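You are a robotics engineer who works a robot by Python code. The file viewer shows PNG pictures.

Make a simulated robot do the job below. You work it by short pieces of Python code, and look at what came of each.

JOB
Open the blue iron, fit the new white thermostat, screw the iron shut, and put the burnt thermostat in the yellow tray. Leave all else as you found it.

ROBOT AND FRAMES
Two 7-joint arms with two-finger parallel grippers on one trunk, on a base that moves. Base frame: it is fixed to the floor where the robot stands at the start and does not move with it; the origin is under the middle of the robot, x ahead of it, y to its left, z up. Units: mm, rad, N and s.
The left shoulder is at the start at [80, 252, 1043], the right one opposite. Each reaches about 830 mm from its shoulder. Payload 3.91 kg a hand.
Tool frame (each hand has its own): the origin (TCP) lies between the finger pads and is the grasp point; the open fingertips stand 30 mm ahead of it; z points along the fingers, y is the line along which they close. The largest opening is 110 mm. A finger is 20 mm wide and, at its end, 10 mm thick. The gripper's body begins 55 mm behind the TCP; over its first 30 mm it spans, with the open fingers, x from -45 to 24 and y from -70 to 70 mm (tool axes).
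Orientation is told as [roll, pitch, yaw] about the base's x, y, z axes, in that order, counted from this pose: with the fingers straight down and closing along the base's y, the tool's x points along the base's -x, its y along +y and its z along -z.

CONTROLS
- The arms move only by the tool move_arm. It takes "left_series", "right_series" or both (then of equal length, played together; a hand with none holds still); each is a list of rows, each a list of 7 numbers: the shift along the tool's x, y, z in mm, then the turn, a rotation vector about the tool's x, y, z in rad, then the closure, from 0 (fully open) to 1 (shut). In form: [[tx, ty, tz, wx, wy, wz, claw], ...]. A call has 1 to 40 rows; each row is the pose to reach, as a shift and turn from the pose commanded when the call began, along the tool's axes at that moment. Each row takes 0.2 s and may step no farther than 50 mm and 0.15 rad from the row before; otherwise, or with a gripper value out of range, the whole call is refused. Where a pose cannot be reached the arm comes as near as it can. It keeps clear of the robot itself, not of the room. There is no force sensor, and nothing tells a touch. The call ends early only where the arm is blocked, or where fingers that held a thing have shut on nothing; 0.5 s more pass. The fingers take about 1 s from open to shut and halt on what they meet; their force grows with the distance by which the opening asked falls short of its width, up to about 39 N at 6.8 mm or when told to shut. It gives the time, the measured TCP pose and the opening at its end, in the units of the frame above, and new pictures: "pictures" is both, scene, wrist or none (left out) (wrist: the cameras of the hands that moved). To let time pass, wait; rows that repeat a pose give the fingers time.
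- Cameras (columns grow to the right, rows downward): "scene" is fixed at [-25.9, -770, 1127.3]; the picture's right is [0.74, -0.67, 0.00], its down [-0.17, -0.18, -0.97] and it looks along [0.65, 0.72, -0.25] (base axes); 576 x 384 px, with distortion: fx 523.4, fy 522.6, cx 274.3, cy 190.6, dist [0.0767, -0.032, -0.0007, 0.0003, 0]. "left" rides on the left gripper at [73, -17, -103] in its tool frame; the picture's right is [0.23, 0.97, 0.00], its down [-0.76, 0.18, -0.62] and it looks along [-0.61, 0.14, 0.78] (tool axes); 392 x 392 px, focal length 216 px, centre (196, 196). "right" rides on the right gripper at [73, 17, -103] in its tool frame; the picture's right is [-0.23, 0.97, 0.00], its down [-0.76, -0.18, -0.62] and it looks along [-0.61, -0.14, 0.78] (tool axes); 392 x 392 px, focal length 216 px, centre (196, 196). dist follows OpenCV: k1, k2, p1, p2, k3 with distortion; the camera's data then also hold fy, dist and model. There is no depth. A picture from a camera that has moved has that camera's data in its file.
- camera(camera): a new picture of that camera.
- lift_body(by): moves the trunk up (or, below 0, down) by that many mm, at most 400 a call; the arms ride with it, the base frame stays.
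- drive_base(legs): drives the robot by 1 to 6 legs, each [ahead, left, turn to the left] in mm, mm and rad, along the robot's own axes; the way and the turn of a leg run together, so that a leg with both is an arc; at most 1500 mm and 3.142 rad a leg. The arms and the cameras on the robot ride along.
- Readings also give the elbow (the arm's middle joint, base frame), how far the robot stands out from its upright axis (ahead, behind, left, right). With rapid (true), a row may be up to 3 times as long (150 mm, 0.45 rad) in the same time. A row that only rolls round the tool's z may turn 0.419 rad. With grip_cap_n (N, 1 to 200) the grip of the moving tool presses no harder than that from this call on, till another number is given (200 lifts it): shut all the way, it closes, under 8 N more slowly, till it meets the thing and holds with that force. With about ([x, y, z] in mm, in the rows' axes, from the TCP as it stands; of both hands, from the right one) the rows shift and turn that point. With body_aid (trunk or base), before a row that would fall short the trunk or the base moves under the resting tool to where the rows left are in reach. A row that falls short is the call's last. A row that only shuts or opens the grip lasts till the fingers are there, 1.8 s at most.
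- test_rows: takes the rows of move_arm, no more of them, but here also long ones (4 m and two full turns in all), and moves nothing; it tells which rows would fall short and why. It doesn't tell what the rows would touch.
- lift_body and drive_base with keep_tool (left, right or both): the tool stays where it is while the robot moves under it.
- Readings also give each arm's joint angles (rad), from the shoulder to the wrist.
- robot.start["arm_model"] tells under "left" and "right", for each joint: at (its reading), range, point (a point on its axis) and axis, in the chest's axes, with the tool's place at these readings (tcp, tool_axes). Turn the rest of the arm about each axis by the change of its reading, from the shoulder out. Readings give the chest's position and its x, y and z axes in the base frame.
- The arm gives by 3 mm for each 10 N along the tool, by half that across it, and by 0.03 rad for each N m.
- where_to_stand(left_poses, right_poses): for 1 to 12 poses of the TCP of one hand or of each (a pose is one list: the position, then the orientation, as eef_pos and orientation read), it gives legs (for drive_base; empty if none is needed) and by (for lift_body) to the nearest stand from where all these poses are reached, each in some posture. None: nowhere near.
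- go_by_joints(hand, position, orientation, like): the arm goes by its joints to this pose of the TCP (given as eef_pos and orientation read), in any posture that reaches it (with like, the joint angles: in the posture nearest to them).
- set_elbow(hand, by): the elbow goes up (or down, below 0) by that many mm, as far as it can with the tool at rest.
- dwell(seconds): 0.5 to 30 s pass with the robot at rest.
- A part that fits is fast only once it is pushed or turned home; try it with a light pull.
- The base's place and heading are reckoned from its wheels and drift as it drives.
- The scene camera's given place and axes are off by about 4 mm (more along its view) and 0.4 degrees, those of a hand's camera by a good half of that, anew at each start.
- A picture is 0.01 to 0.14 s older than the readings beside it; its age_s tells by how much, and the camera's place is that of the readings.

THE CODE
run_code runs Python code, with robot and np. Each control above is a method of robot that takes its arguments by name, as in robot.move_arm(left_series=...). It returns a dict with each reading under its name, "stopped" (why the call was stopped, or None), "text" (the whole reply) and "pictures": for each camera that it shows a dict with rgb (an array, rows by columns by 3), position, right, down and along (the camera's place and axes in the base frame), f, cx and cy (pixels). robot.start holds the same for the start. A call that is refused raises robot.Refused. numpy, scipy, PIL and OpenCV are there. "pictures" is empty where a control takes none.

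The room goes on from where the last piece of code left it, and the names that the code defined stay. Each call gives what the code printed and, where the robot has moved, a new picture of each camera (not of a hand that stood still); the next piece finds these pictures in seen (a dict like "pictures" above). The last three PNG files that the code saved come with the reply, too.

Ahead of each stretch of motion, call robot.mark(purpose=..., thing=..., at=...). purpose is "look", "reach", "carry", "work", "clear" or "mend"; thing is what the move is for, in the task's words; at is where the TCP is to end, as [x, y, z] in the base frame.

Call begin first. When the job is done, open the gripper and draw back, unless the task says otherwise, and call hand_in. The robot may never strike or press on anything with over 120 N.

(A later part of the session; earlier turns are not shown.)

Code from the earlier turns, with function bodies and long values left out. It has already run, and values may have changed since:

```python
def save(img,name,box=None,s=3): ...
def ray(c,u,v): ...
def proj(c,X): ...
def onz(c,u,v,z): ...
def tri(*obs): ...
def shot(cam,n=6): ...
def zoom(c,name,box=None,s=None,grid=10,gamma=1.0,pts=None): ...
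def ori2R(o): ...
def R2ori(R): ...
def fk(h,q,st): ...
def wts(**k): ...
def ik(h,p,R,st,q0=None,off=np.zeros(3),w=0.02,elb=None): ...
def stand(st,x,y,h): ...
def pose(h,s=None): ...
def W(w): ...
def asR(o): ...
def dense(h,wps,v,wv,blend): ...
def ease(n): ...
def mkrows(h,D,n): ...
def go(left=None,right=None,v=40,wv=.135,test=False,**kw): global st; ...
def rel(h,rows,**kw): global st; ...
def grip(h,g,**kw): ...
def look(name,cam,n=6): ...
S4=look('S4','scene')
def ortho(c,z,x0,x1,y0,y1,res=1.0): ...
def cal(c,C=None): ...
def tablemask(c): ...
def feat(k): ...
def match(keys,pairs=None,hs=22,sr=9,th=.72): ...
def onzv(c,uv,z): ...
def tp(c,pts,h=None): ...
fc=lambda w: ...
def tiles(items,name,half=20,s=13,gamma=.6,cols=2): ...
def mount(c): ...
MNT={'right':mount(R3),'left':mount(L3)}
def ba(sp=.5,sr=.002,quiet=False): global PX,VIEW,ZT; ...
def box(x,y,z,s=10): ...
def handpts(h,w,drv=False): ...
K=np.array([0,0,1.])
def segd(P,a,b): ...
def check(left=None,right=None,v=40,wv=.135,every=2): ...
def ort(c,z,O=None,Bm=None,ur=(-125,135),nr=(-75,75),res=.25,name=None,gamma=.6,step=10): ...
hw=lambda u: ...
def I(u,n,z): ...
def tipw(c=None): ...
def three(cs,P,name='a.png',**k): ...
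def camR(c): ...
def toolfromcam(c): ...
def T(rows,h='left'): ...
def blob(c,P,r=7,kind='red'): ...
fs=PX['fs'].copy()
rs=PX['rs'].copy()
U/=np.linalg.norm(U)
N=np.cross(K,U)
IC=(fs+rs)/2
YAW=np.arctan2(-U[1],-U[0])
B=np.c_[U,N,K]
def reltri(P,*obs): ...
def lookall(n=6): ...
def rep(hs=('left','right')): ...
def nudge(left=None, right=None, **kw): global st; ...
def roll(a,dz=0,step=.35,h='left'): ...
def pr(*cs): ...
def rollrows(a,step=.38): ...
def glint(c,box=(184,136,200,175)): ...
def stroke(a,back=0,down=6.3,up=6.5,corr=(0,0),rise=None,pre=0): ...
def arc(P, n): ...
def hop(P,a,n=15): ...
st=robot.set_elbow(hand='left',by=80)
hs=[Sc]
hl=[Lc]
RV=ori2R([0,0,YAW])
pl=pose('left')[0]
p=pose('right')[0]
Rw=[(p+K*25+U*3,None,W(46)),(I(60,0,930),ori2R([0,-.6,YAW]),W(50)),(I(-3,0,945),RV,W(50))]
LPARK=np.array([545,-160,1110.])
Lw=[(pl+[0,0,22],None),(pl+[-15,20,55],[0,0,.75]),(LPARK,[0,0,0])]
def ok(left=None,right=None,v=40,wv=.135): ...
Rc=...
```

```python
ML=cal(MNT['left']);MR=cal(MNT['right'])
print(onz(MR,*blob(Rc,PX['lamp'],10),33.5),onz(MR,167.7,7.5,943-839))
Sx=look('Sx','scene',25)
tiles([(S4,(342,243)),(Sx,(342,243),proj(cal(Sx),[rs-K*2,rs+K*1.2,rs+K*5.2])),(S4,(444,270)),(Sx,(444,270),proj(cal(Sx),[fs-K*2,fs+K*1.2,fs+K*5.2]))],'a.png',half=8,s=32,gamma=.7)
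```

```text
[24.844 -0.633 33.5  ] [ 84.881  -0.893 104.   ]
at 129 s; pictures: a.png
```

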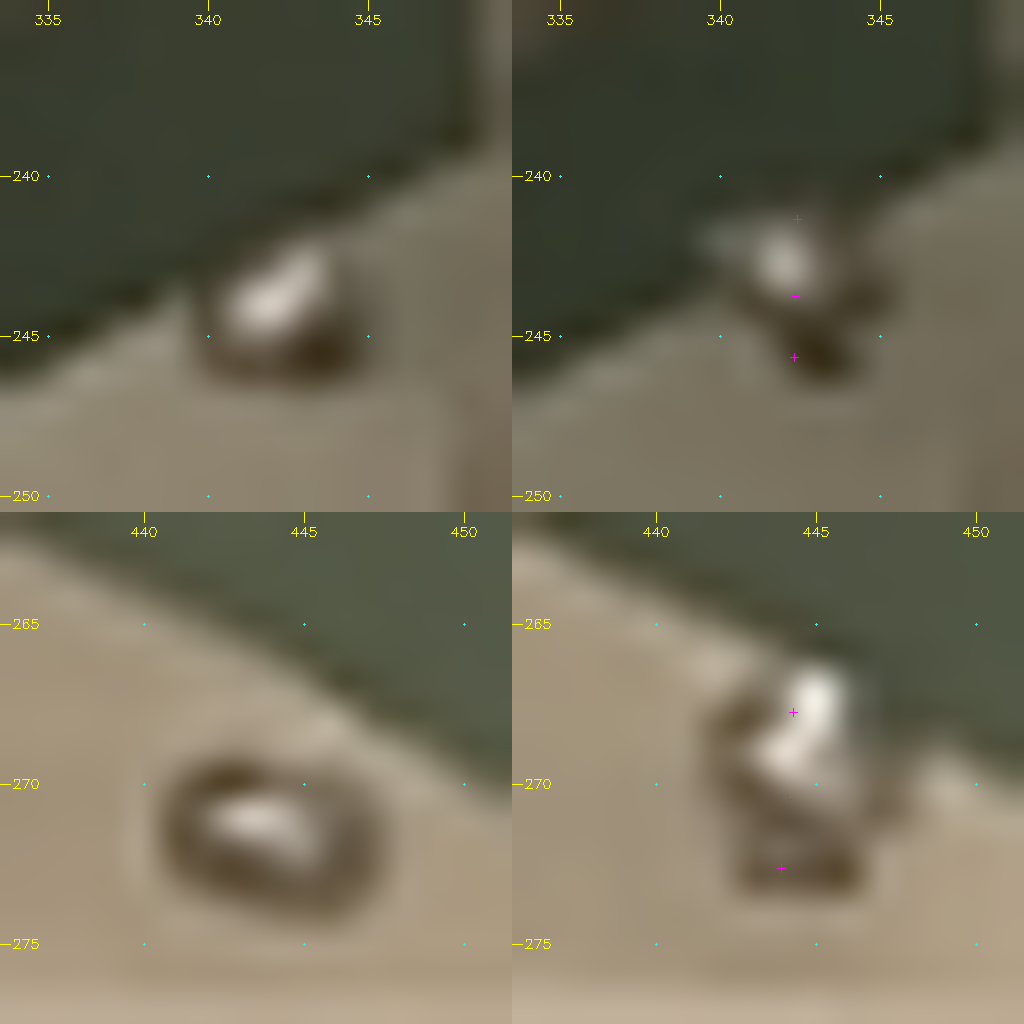

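```python
robot.mark(purpose='reach',thing='handle of the blue iron',at=I(-3,0.6,907).tolist())
nudge(right=[(0,.6*f,-37*f,0,W(49-11*f)) for f in ease(4)])
grip('right',1.)
Lg,Rg,Sg=lookall(8);pr(Rg);HPICK=pose('right')
robot.mark(purpose='carry',thing='handle of the blue iron',at=I(-3,0.6,916).tolist())
nudge(right=[(0,0,9*f) for f in ease(4)])
Lc,Rc,Sc=lookall(8);pr(Rc)
zoom(Sc,'a.png',(305,190,485,310),gamma=.7)
zoom(np.hstack([Rg['rgb'][:240,100:300],Rc['rgb'][:240,100:300]]),'b.png',s=3,gamma=.7,grid=0)
```

```text
t 130.2 right [584.4, -348.5, 904.1] [-0.002, 0.001, 1.712] w 36.6 q [2.0, 0.41, -1.712, 2.133, 1.47, -1.457, 0.017] el [598.8, -656.9, 1133.0]
t 130.7 right [584.4, -348.6, 904.2] [-0.002, 0.001, 1.712] w 25.9 q [2.0, 0.41, -1.71, 2.133, 1.47, -1.457, 0.017] el [598.8, -656.9, 1133.0]
right from cam [ 584.65  -349.729  905.586] [-0.002 -0.001  1.711]
t 131.7 right [583.1, -349.6, 914.0] [-0.002, 0.001, 1.712] w 25.9 q [2.016, 0.415, -1.693, 2.142, 1.492, -1.471, 0.017] el [602.4, -659.7, 1137.4]
right from cam [ 584.821 -349.671  913.453] [-0.003 -0.     1.712]
at 132 s; pictures: scene, right, a.png, b.png
```

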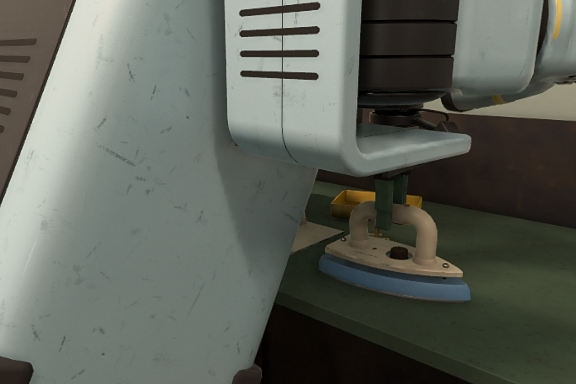

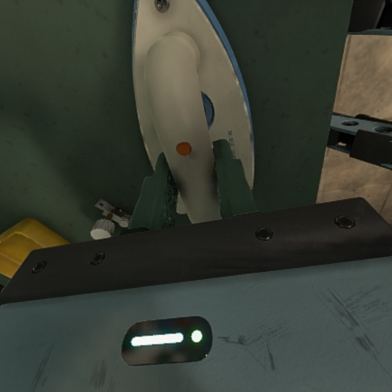

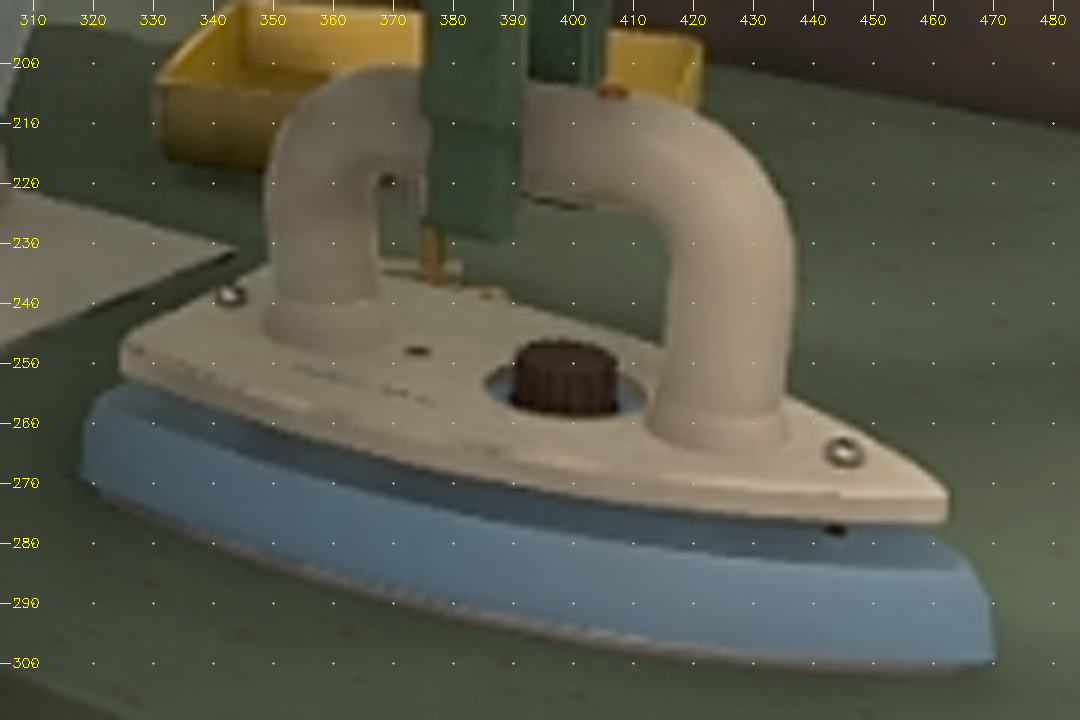

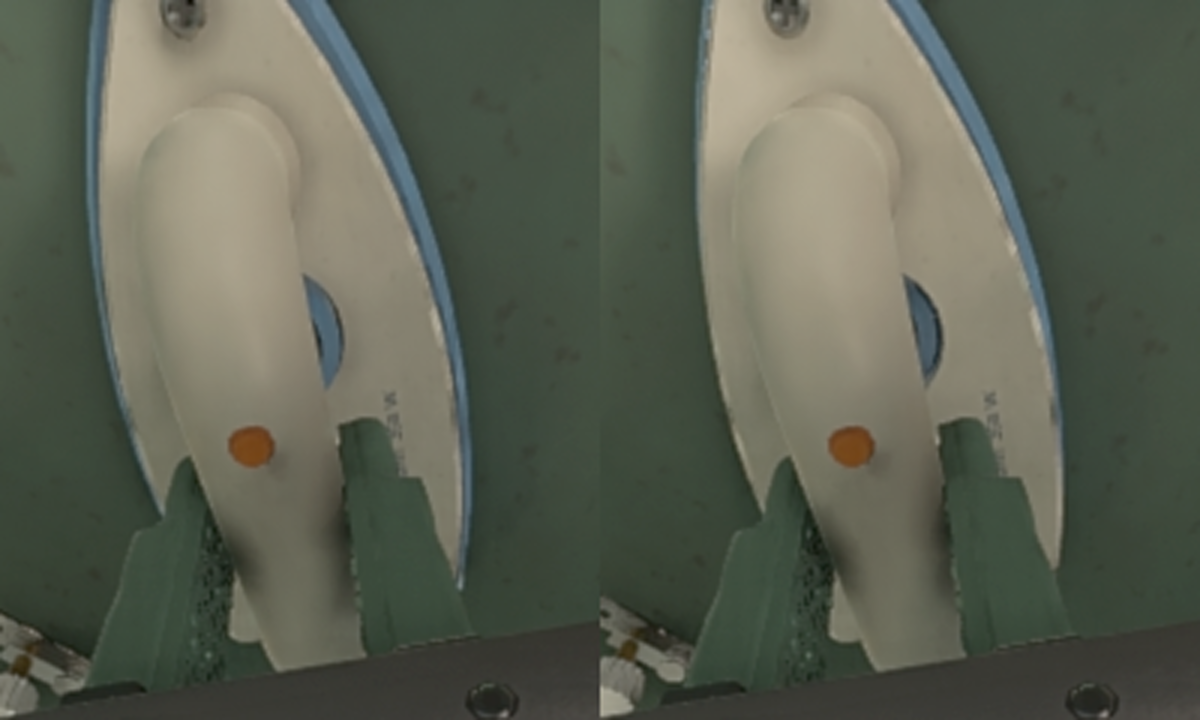

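```python
HP=I(57,245,0);print(HP)
robot.mark(purpose='carry',thing='handle of the blue iron',at=[HP[0],HP[1],879])
p=pose('right')[0]
go(right=[(p+K*36,RV),(p+K*46+N*25,RV),(I(50,215,945),RV),(I(57,245,903),RV)],v=28)
Lc,Rc,Sc=lookall(8);pr(Rc)
zoom(Sc,'a.png',(305,170,576,310),gamma=.7)
zoom(Lc,'b.png',(0,20,170,130),gamma=.7)
```

```text
[ 835.305 -372.903    0.   ]
t 134.9 right [836.6, -373.3, 901.6] [0.0, 0.002, 1.72] w 25.9 q [1.97, 0.201, -1.649, 1.07, 1.567, -1.47, -0.852] el [616.4, -586.5, 1123.8]
right from cam [ 837.361 -371.166  902.052] [ 0.002 -0.001  1.722]
at 135 s; pictures: scene, right, a.png, b.png
```

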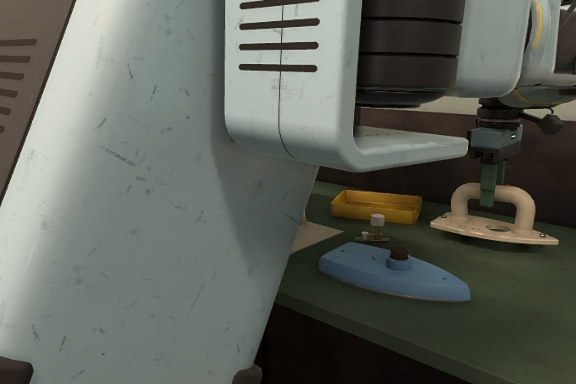

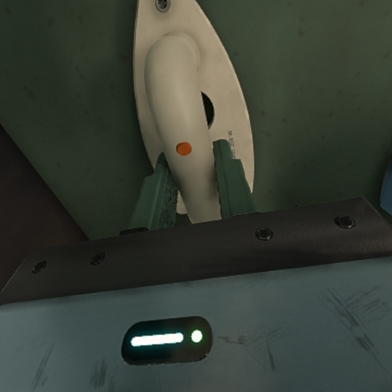

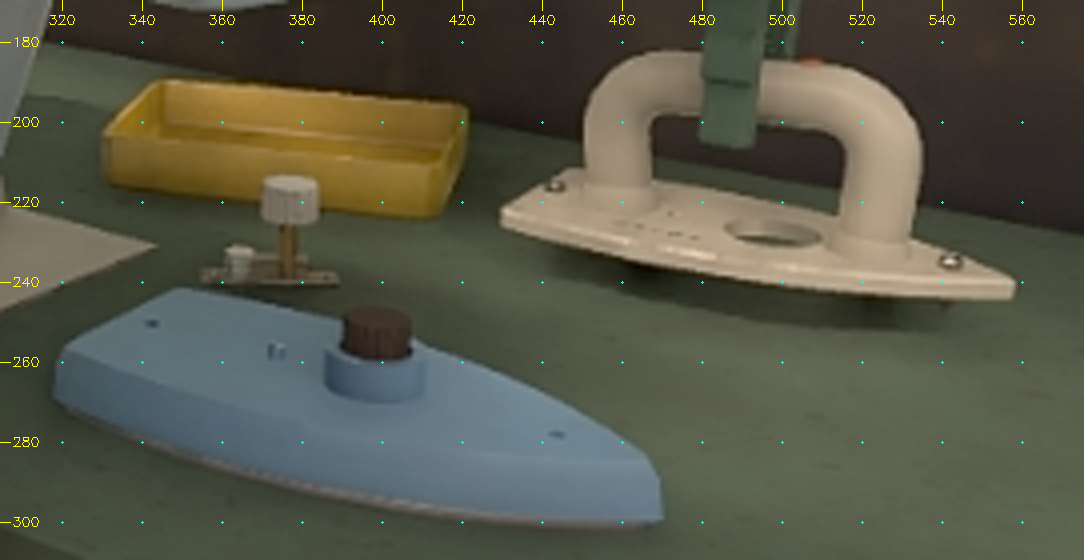

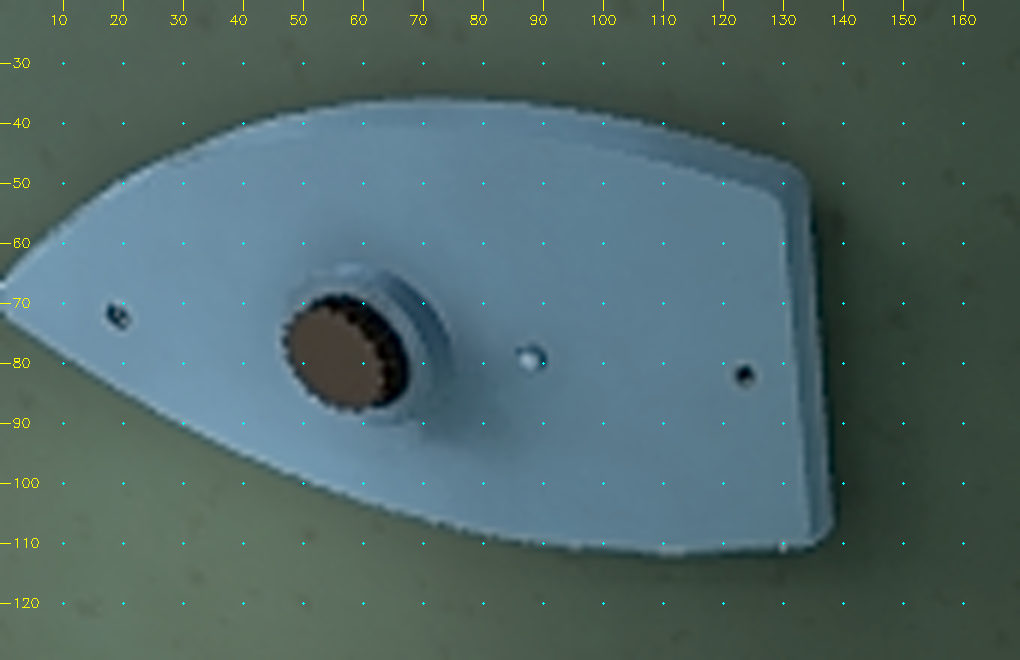

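```python
SK0=(Lc,Sc)
nudge(right=[(0,0,-z) for z in (4,9,12,14.5,17,19.5,22,24,24.7)])
Lc,Rc,Sc=lookall(8);pr(Rc)
zoom(Sc,'a.png',(415,180,576,280),gamma=.7)
```

```text
t 136.8 right [837.1, -372.9, 878.7] [0.002, 0.002, 1.72] w 25.9 q [1.93, 0.19, -1.655, 1.045, 1.543, -1.44, -0.862] el [615.3, -581.4, 1110.8]
right from cam [ 837.276 -372.02   877.541] [ 0.004 -0.     1.72 ]
at 137 s; pictures: scene, right, a.png
```

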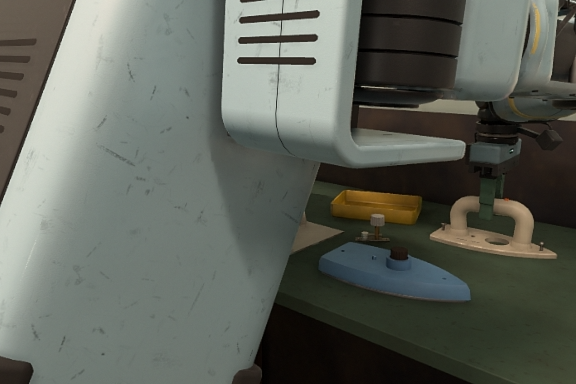

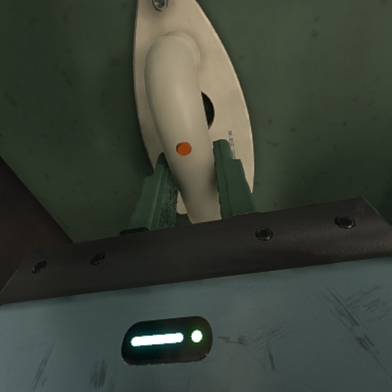

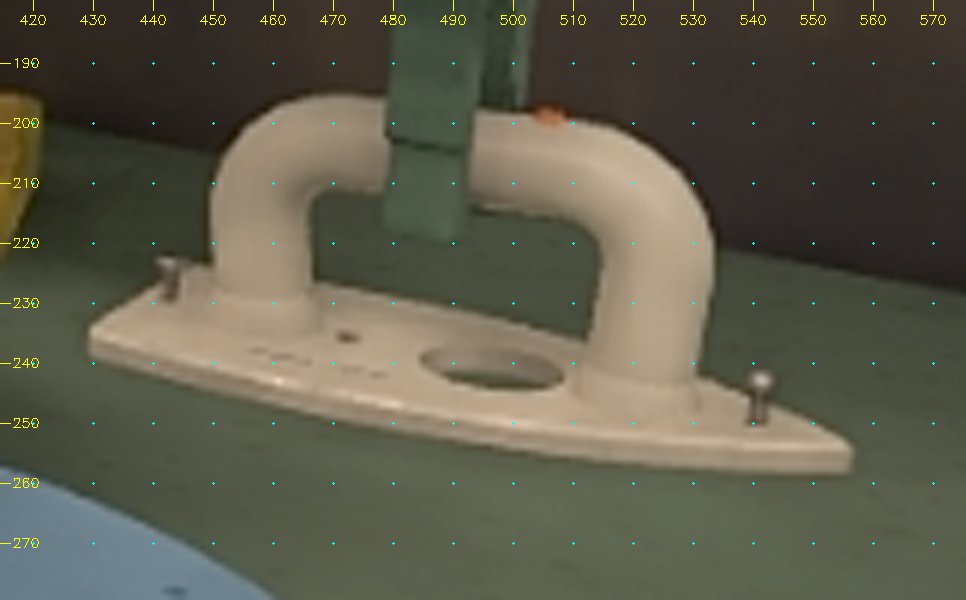

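```python
HPARK=pose('right');RHP=Rc
cl=cal(SK0[0]);cs=cal(SK0[1])
kt=tri((cl,55.3,79),(cs,398.8,249.3))[0];print('knob',(kt-IC)@B,kt)
for a,b in (((19.2,72),(443.8,278.2)),((123.6,81.8),(342.5,250.4))): X=tri((cl,*a),(cs,*b))[0];print((X-IC)@B,X)
robot.mark(purpose='clear',thing='handle of the blue iron',at=(HPARK[0]+K*45).tolist())
grip('right',W(50))
robot.mark(purpose='reach',thing='blue cover of the iron',at=I(14,0,895).tolist())
go(right=[(HPARK[0]+K*42,RV),(HPARK[0]+K*52-N*25,RV),(I(16,25,915),RV,W(54)),(I(14,0.5,895),RV,W(54))])
Lc,Rc,Sc=lookall(8);pr(Rc)
ort(cal(Rc),825.5,name='a.png');zoom(Sc,'b.png',(305,170,576,310),gamma=.7)
zoom(Rc,'c.png',(130,70,260,200),gamma=.6)
```

```text
knob [15.347 -2.88  16.699] [ 584.005 -367.634  852.174]
[83.174 -2.441 -8.623] [ 594.274 -434.68   826.852]
[-79.279  -2.513  -8.588] [ 570.647 -273.954  826.887]
t 137.4 right [837.7, -371.7, 877.3] [0.002, 0.002, 1.72] w 50.0 q [1.929, 0.19, -1.655, 1.044, 1.541, -1.438, -0.862] el [612.4, -583.3, 1112.6]
t 139.9 right [586.7, -367.6, 895.2] [0.0, -0.002, 1.72] w 52.7 q [1.981, 0.471, -1.721, 2.155, 1.442, -1.449, -0.026] el [596.4, -673.8, 1128.7]
right from cam [ 587.44  -367.027  894.328] [-0.001 -0.004  1.72 ]
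at 140 s; pictures: scene, right, a.png, b.png, c.png
```

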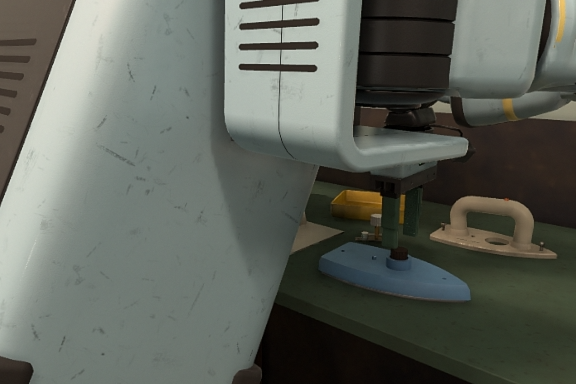

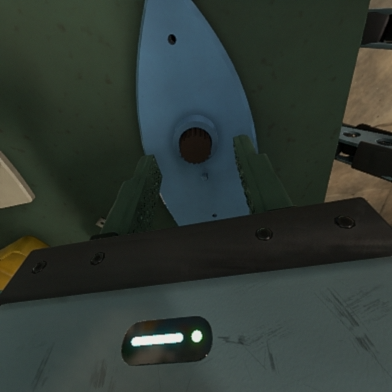

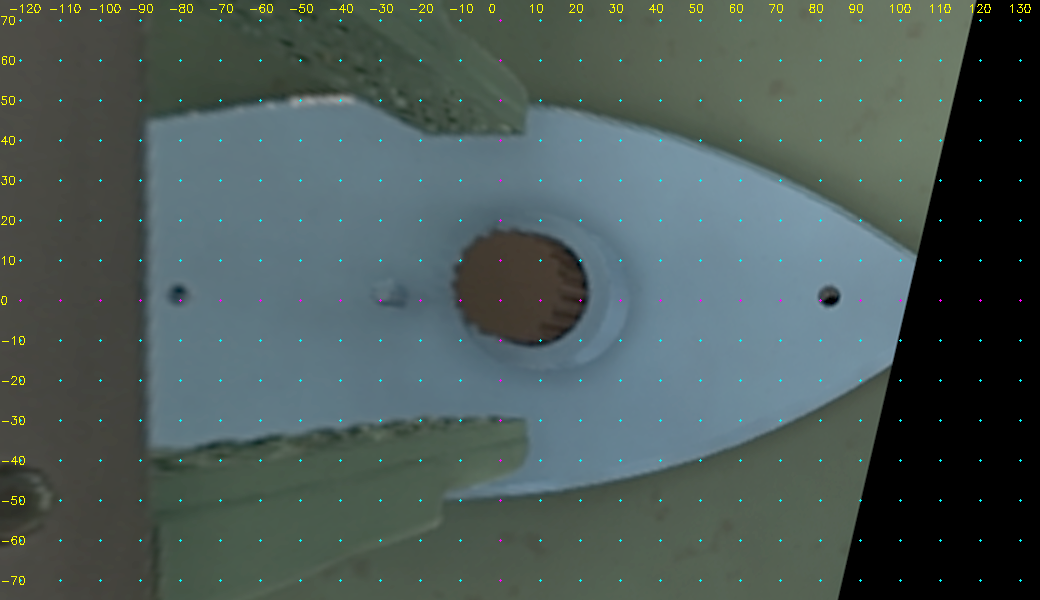

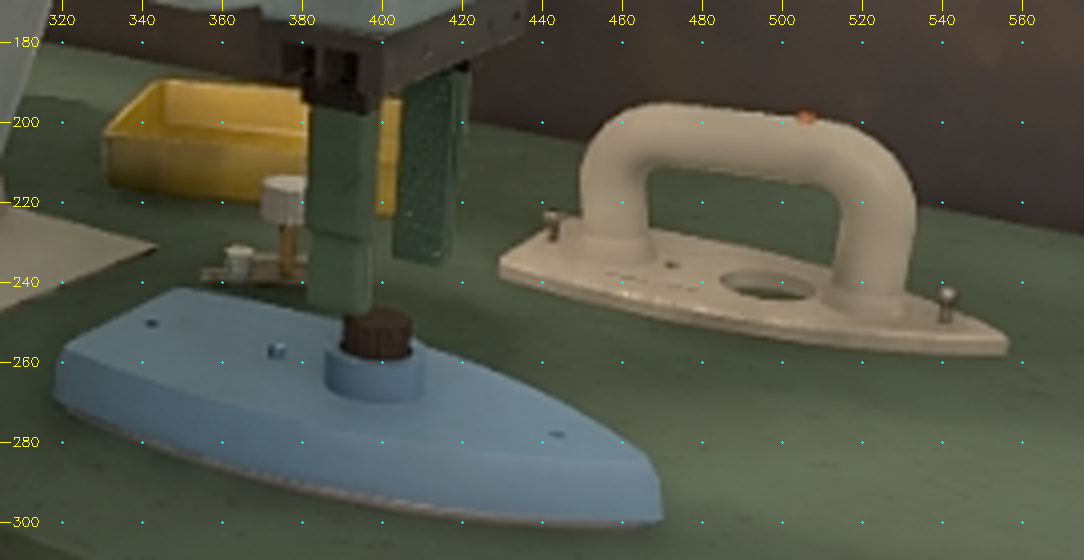

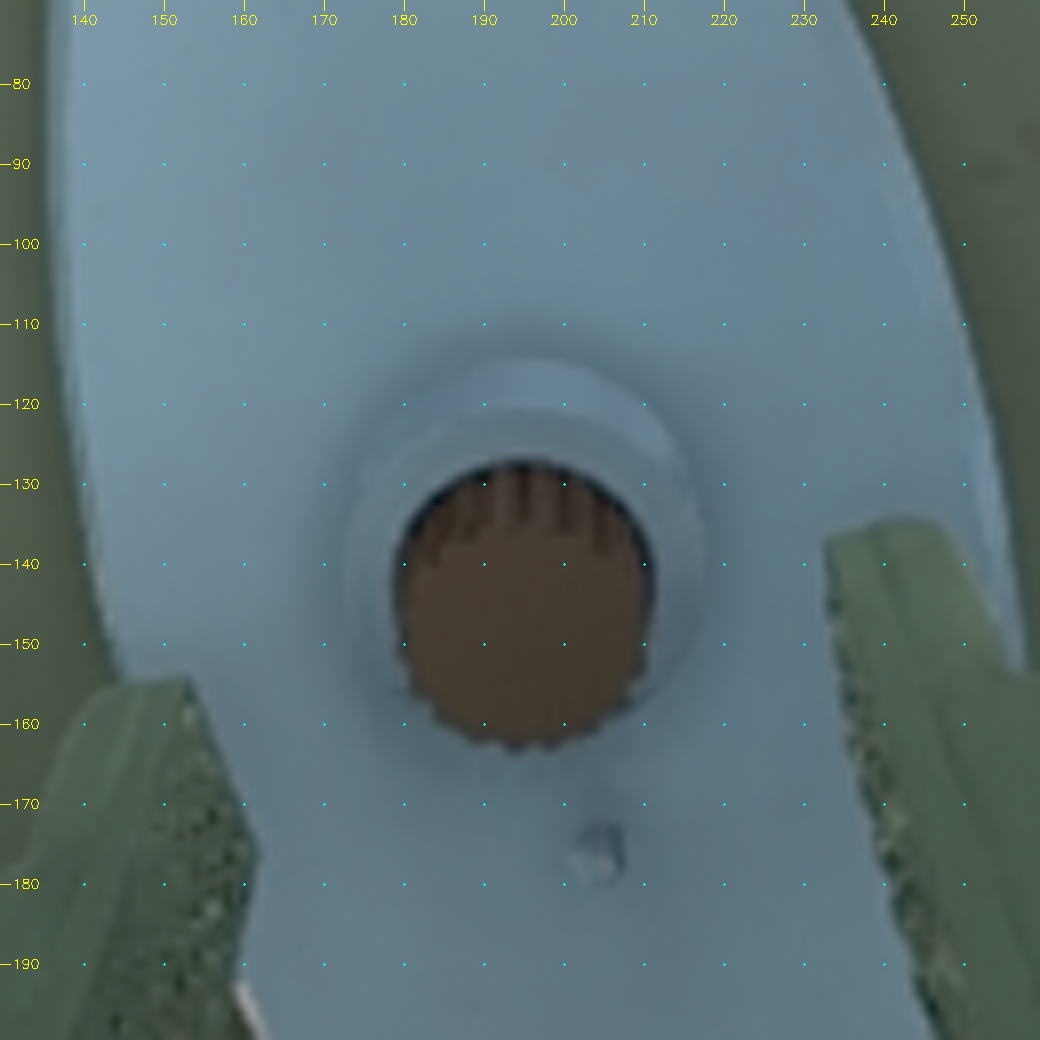

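```python
def dark(c,uv,r=6,frac=.4):
    u0,v0=int(round(uv[0])),int(round(uv[1]));a=c['rgb'][v0-r:v0+r+1,u0-r:u0+r+1].astype(float)[...,2];m=np.median(a)-a;m=np.clip((m/m.max()-.2)/frac,0,1);yy,xx=np.mgrid[-r:r+1,-r:r+1]
    return np.array([u0+(m*xx).sum()/m.sum(),v0+(m*yy).sum()/m.sum()])
RSK=Rc
k=onz(MR,194.9,149.3,42.7);print('knob',k,'holes',onz(MR,*dark(Rc,(172,39),10),69),onz(MR,*dark(Rc,(214,215),4),69))
robot.mark(purpose='reach',thing='blue cover of the iron',at=I(14,0,858).tolist())
rel('right',[[k[0]*f,k[1]*f,36.5*f,0,0,0,W(53-7*f)] for f in ease(4)])
grip('right',1.,grip_cap_n=25)
Lk,Rk,Sk=lookall(8);pr(Rk);KPICK=pose('right')
robot.mark(purpose='carry',thing='blue cover of the iron',at=I(14,0,868).tolist())
nudge(right=[(0,0,10*f) for f in ease(4)])
Lc,Rc,Sc=lookall(8);pr(Rc)
zoom(Sc,'a.png',(305,190,485,310),gamma=.7)
zoom(np.hstack([Rk['rgb'][:240,100:300],Rc['rgb'][:240,100:300]]),'b.png',s=3,gamma=.7,grid=0)
```

```text
knob [ 0.015 -0.187 42.7  ] holes [67.309 -0.082 69.   ] [-95.241  -1.095  69.   ]
t 140.9 right [586.7, -367.2, 860.4] [0.002, -0.002, 1.721] w 47.1 q [1.913, 0.461, -1.77, 2.126, 1.354, -1.412, -0.031] el [596.8, -673.2, 1103.9]
t 141.9 right [586.8, -367.1, 860.5] [0.002, -0.002, 1.721] w 35.2 q [1.913, 0.461, -1.77, 2.126, 1.354, -1.412, -0.031] el [596.8, -673.2, 1103.9]
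right from cam [ 587.678 -366.387  859.348] [ 0.    -0.005  1.72 ]
t 142.9 right [586.7, -366.9, 869.4] [0.002, -0.002, 1.72] w 35.2 q [1.929, 0.464, -1.754, 2.135, 1.377, -1.426, -0.03] el [594.6, -671.6, 1108.6]
right from cam [ 588.093 -366.31   868.647] [ 0.003 -0.004  1.719]
at 143 s; pictures: scene, right, a.png, b.png
```

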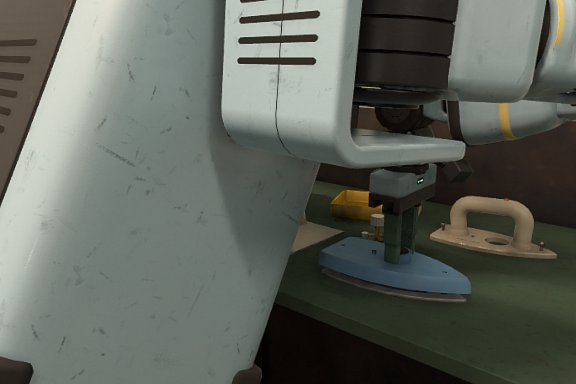

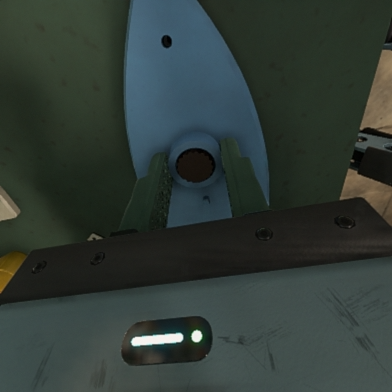

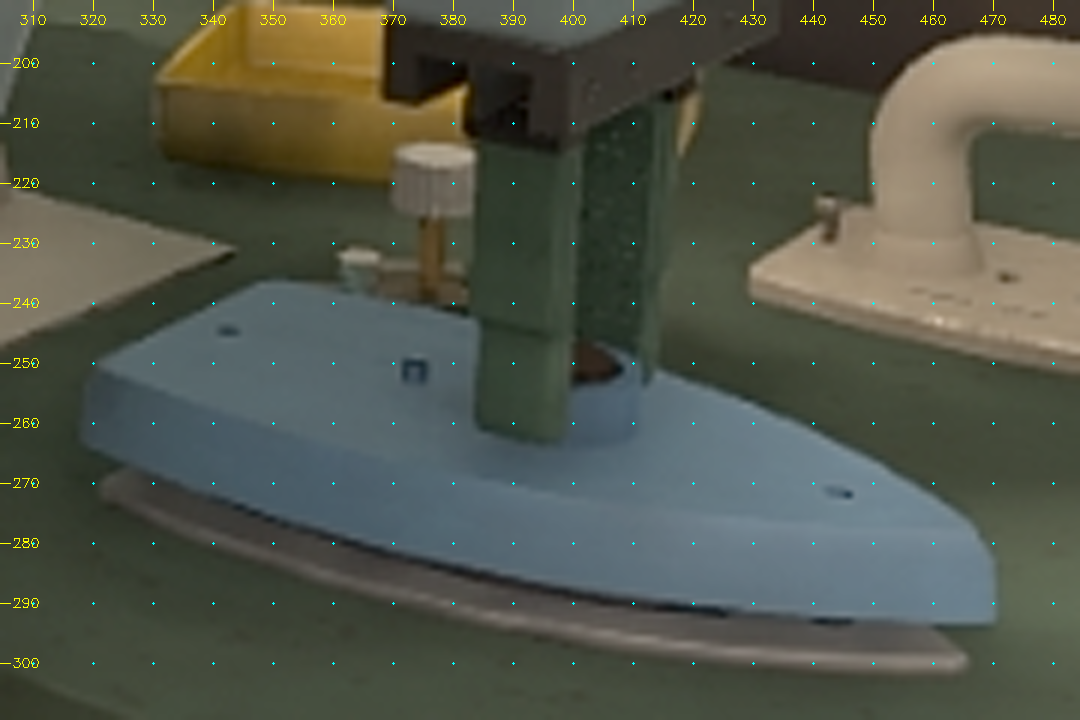

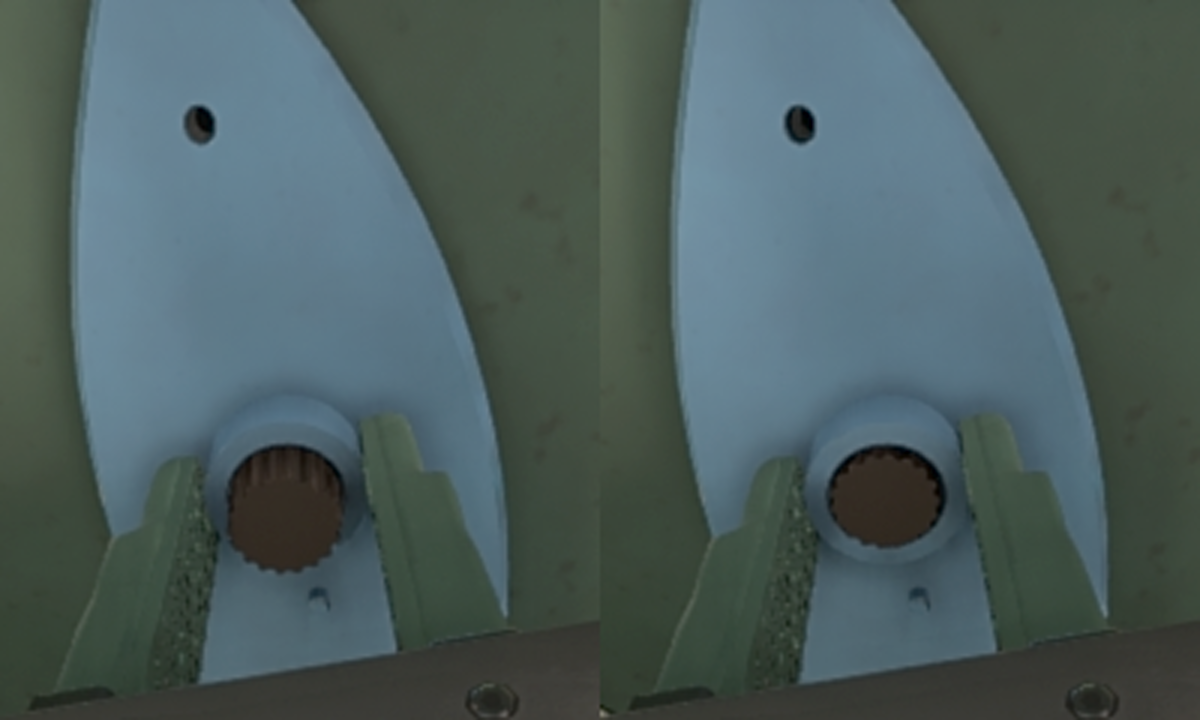

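```python
robot.mark(purpose='carry',thing='blue cover of the iron',at=I(74,123,856).tolist())
nudge(right=[tuple(q) for q in arc([(0,0,0),(0,0,52),(4,10,60),(54,112,56),(60,123,42),(60,123,-6)],14)]+[(60,123,-9.5),(60,123,-12.5)])
Lc,Rc,Sc=lookall(8);pr(Rc)
zoom(Sc,'a.png',(305,170,576,310),gamma=.7)
zoom(Lc,'b.png',(0,20,170,130),gamma=.7)
zoom(Sc,'c.png',(350,205,450,300),gamma=.6)
```

```text
t 146.4 right [717.9, -408.5, 857.7] [0.002, -0.002, 1.721] w 35.2 q [1.925, 0.501, -1.731, 1.716, 1.454, -1.375, -0.489] el [587.1, -683.5, 1108.3]
right from cam [ 716.762 -408.513  856.443] [ 0.002 -0.004  1.72 ]
at 146 s; pictures: scene, right, a.png, b.png, c.png
```

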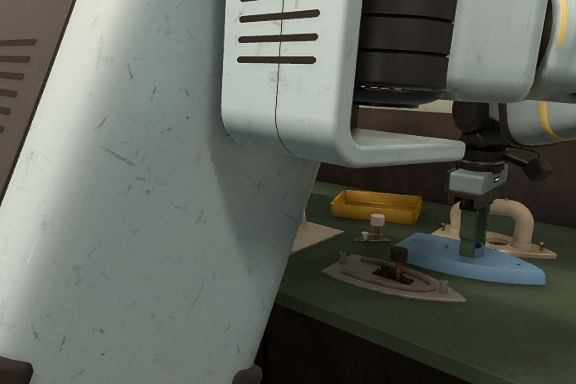

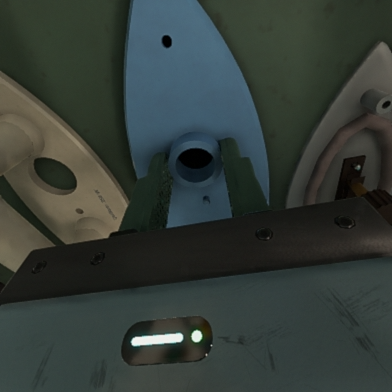

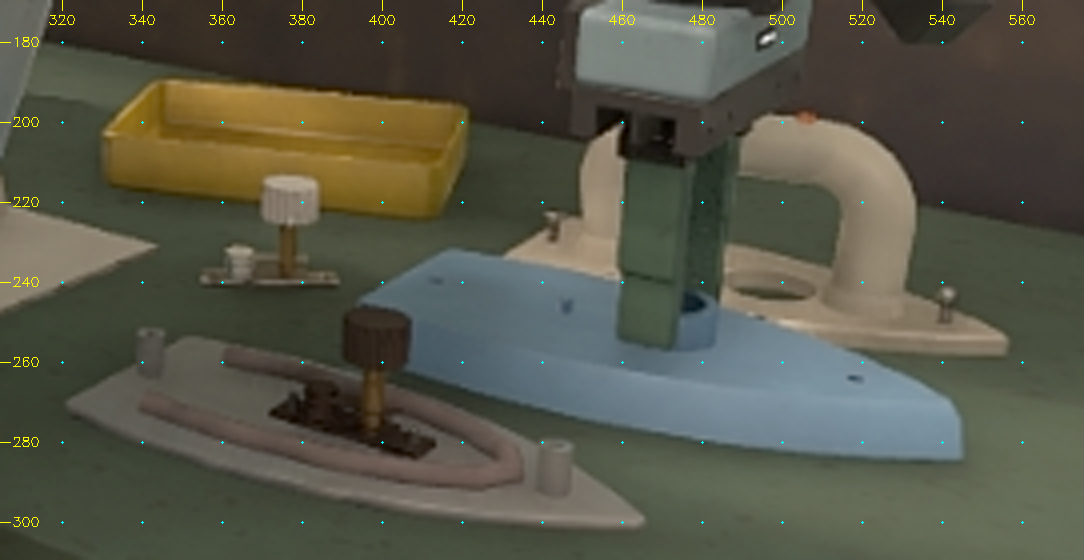

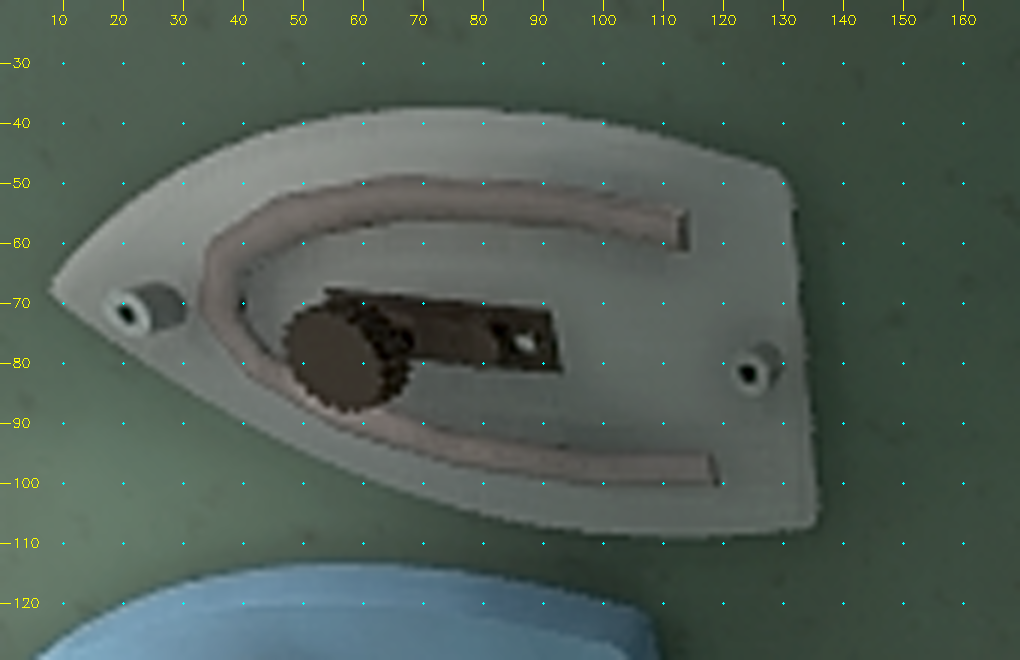

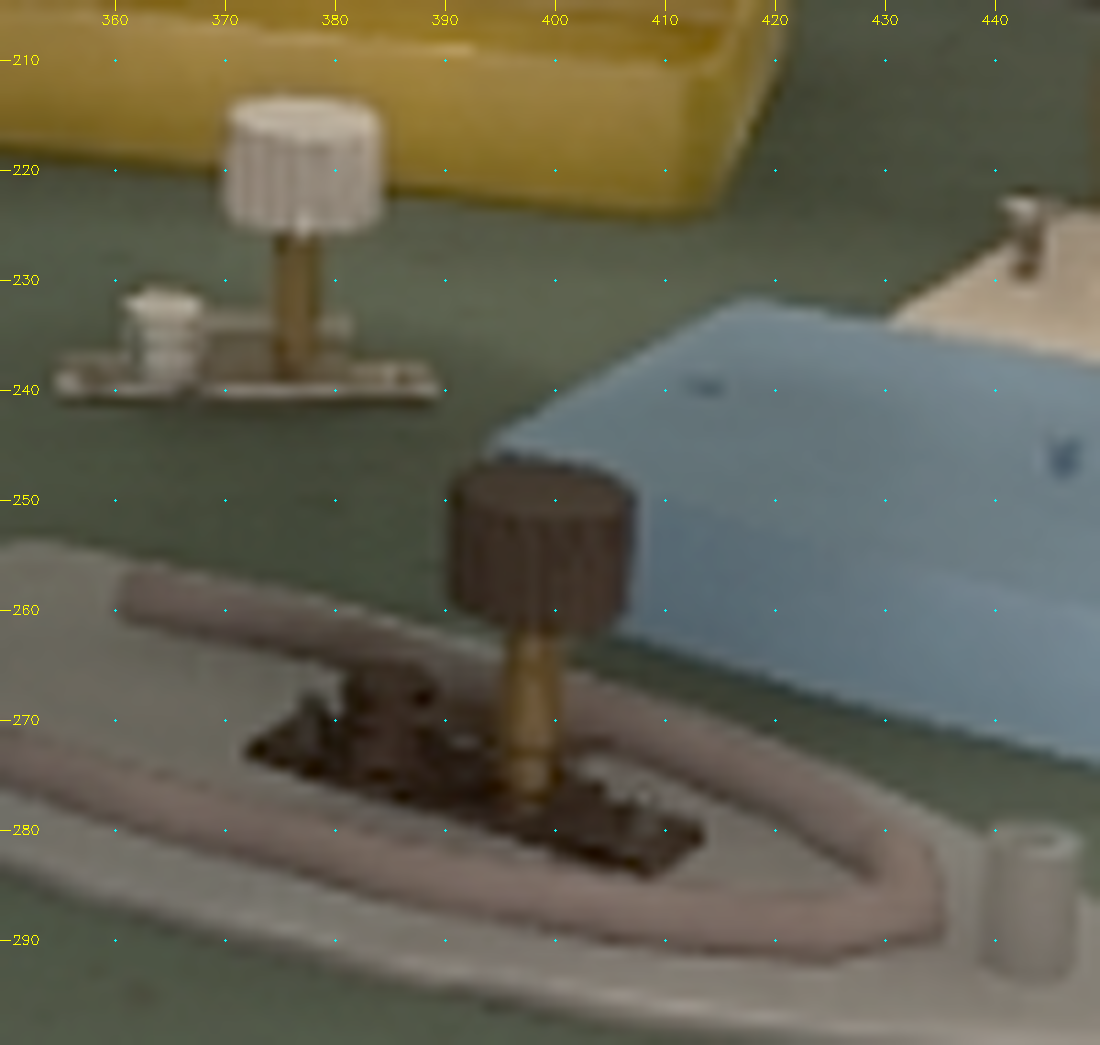

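```python
KPARK=pose('right');RKP=Rc;SB=Sc;LB=Lc
for n,p in dict(t1=(201,150),t2=(289.5,130.5),t3=(212,194)).items(): print(n,onz(VIEW['L2'],*p,826))
TB=-.4;RB_=ori2R([0,TB,YAW-np.pi/2]);KN=np.array([587.2,-366.8,843.]);PB=KN-RB_[:,2]*22
RT=ori2R([0,TB,.47]);PT=np.array([842,-180,841.])-RT[:,2]*22
print(ik('right',PT,RT,st),ik('right',PB,RB_,st))
robot.mark(purpose='clear',thing='blue cover of the iron',at=(KPARK[0]+K*30).tolist())
grip('right',W(50))
Rw=[(KPARK[0]+K*28,None),(KPARK[0]+K*45-N*25,ori2R([0,-.08,YAW-.3])),(PB-RB_[:,2]*32,RB_,W(44))]
check(None,Rw,every=3)
if ok(None,Rw):
    robot.mark(purpose='reach',thing='burnt thermostat',at=PB.tolist())
    go(None,Rw)
    Lc,Rc,Sc=lookall(8);pr(Rc)
    zoom(Rc,'a.png',(130,70,270,210),gamma=.55)
    zoom(Sc,'b.png',(305,170,576,310),gamma=.7)
```

```text
t1 [ 828.928 -231.579  826.   ]
t2 [753.552 -82.052 826.   ]
t3 [ 929.728 -180.577  826.   ]
(array([ 1.756, -0.132, -1.483,  0.963,  1.036, -1.198,  0.673]), np.float64(1.758983879672715e-05), array([ 601.289, -475.794, 1060.873]), np.float64(0.26910316594815725)) (array([ 1.864,  0.46 , -1.838,  2.37 ,  0.836, -1.544,  1.836]), np.float64(2.7632727733385515e-05), array([ 591.938, -671.125, 1087.297]), np.float64(0.14300005839266205))
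t 147.0 right [718.0, -408.4, 857.8] [0.002, -0.002, 1.721] w 50.3 q [1.925, 0.501, -1.731, 1.716, 1.454, -1.375, -0.489] el [587.1, -683.5, 1108.3]
0 LR 199 L-Rarm 190 iron 137 43 card 35 208 [161, 187] minz 837 r[ 1.9  0.5 -1.7  1.7  1.5 -1.4 -0.5] 0.0
3 LR 181 L-Rarm 179 iron 137 47 card 35 194 [161, 202] minz 871 r[ 2.   0.6 -1.7  1.9  1.5 -1.4 -0.1] 0.0
6 LR 160 L-Rarm 159 iron 137 12 card 35 163 [161, 199] minz 867 r[ 1.9  0.6 -1.7  2.1  1.3 -1.3  0.4] 0.0
9 LR 148 L-Rarm 146 iron 137 0 card 35 141 [161, 197] minz 864 r[ 1.9  0.6 -1.6  2.3  1.1 -1.4  1. ] 0.0
12 LR 134 L-Rarm 131 iron 137 1 card 35 130 [161, 195] minz 862 r[ 1.8  0.5 -1.6  2.4  0.9 -1.6  1.6] 0.0
14 LR 131 L-Rarm 127 iron 137 1 card 35 129 [161, 195] minz 861 r[ 1.8  0.5 -1.6  2.4  0.9 -1.7  1.8] 0.0
t 150.3 right [564.5, -371.0, 892.5] [0.007, -0.404, 0.138] w 44.1 q [1.768, 0.476, -1.663, 2.443, 0.871, -1.705, 1.798] el [582.6, -674.6, 1062.2]
right from cam [ 565.37  -370.002  892.114] [ 0.005 -0.404  0.138]
at 150 s; pictures: scene, right, a.png, b.png
```

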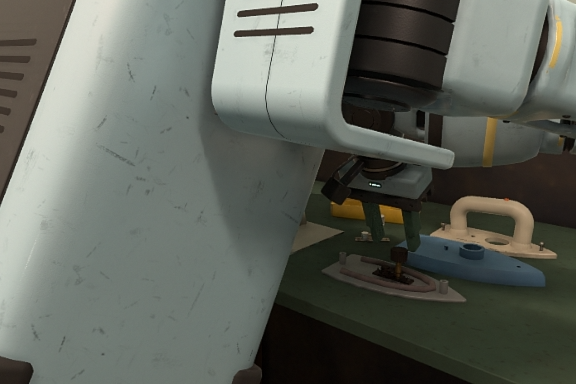

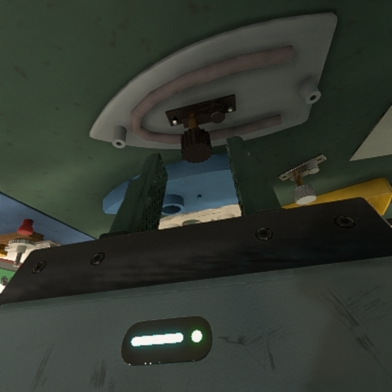

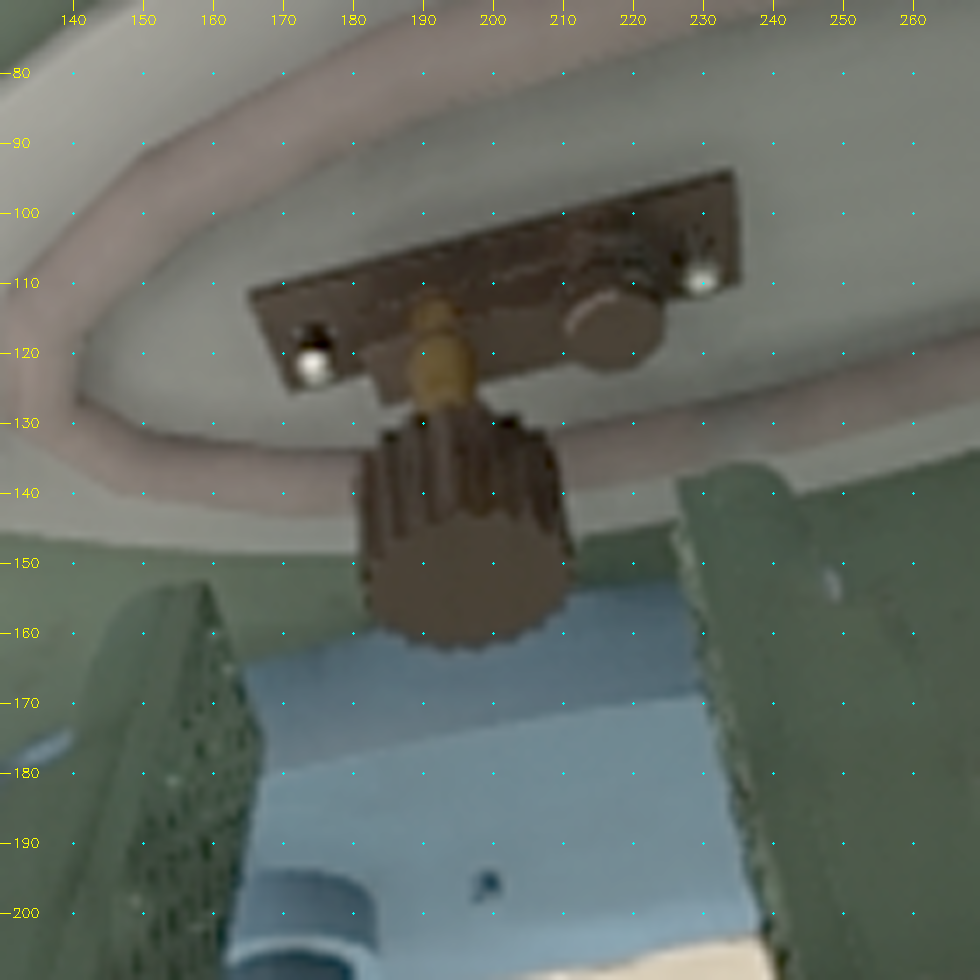

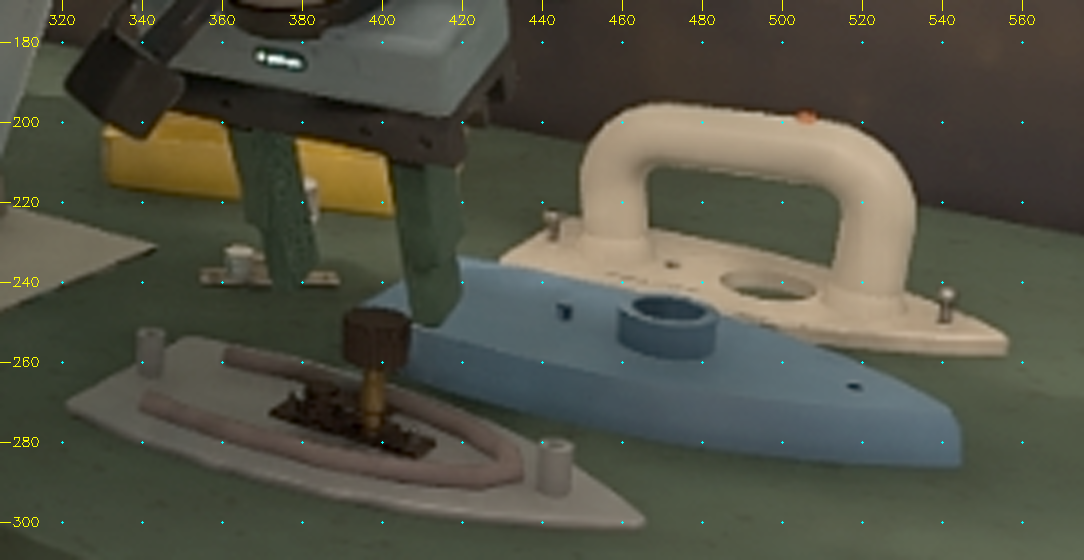

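```python
RTH=Rc;c=cal(Rc);kt=onz(c,196.3,152.7,852);p,R=toolfromcam(Rc);k=R.T@(kt-K*9-p);print(kt,k)
for uv in ((174.4,118.3),(229.6,105.3)): print((onz(c,*uv,806.5)-kt)@B)
rel('right',[[k[0]*f,k[1]*f,(k[2]-21)*f,0,0,0,W(44-7*f)] for f in ease(4)])
grip('right',1.,grip_cap_n=30)
Lt,Rt,St=lookall(8);pr(Rt);TPICK=pose('right')
robot.mark(purpose='work',thing='burnt thermostat',at=(TPICK[0]+K*12).tolist())
nudge(right=[(0,0,12*f) for f in ease(5)])
Lc,Rc,Sc=lookall(8);pr(Rc)
zoom(Sc,'a.png',(305,190,485,310),gamma=.6)
zoom(np.hstack([Rt['rgb'][60:240,120:300],Rc['rgb'][60:240,120:300]]),'b.png',s=3,gamma=.55,grid=0)
```

```text
[ 587.071 -366.876  852.   ] [-0.832 -0.179 53.779]
[ 16.145   2.182 -45.5  ]
[-33.134   2.778 -45.5  ]
t 151.4 right [578.8, -368.6, 861.6] [-0.001, -0.394, 0.142] w 37.5 q [1.74, 0.48, -1.723, 2.367, 0.805, -1.635, 1.756] el [581.7, -676.0, 1052.1]
t 152.5 right [579.0, -366.2, 861.8] [0.005, -0.399, 0.143] w 21.4 q [1.74, 0.482, -1.723, 2.368, 0.796, -1.632, 1.756] el [582.5, -677.3, 1050.4]
right from cam [ 578.395 -366.528  861.155] [ 0.003 -0.4    0.143]
t 153.7 right [579.1, -368.3, 873.7] [0.005, -0.399, 0.143] w 21.4 q [1.756, 0.483, -1.696, 2.381, 0.831, -1.648, 1.754] el [580.8, -679.2, 1058.7]
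right from cam [ 579.162 -367.361  873.97 ] [ 0.003 -0.401  0.14 ]
at 154 s; pictures: scene, right, a.png, b.png
```

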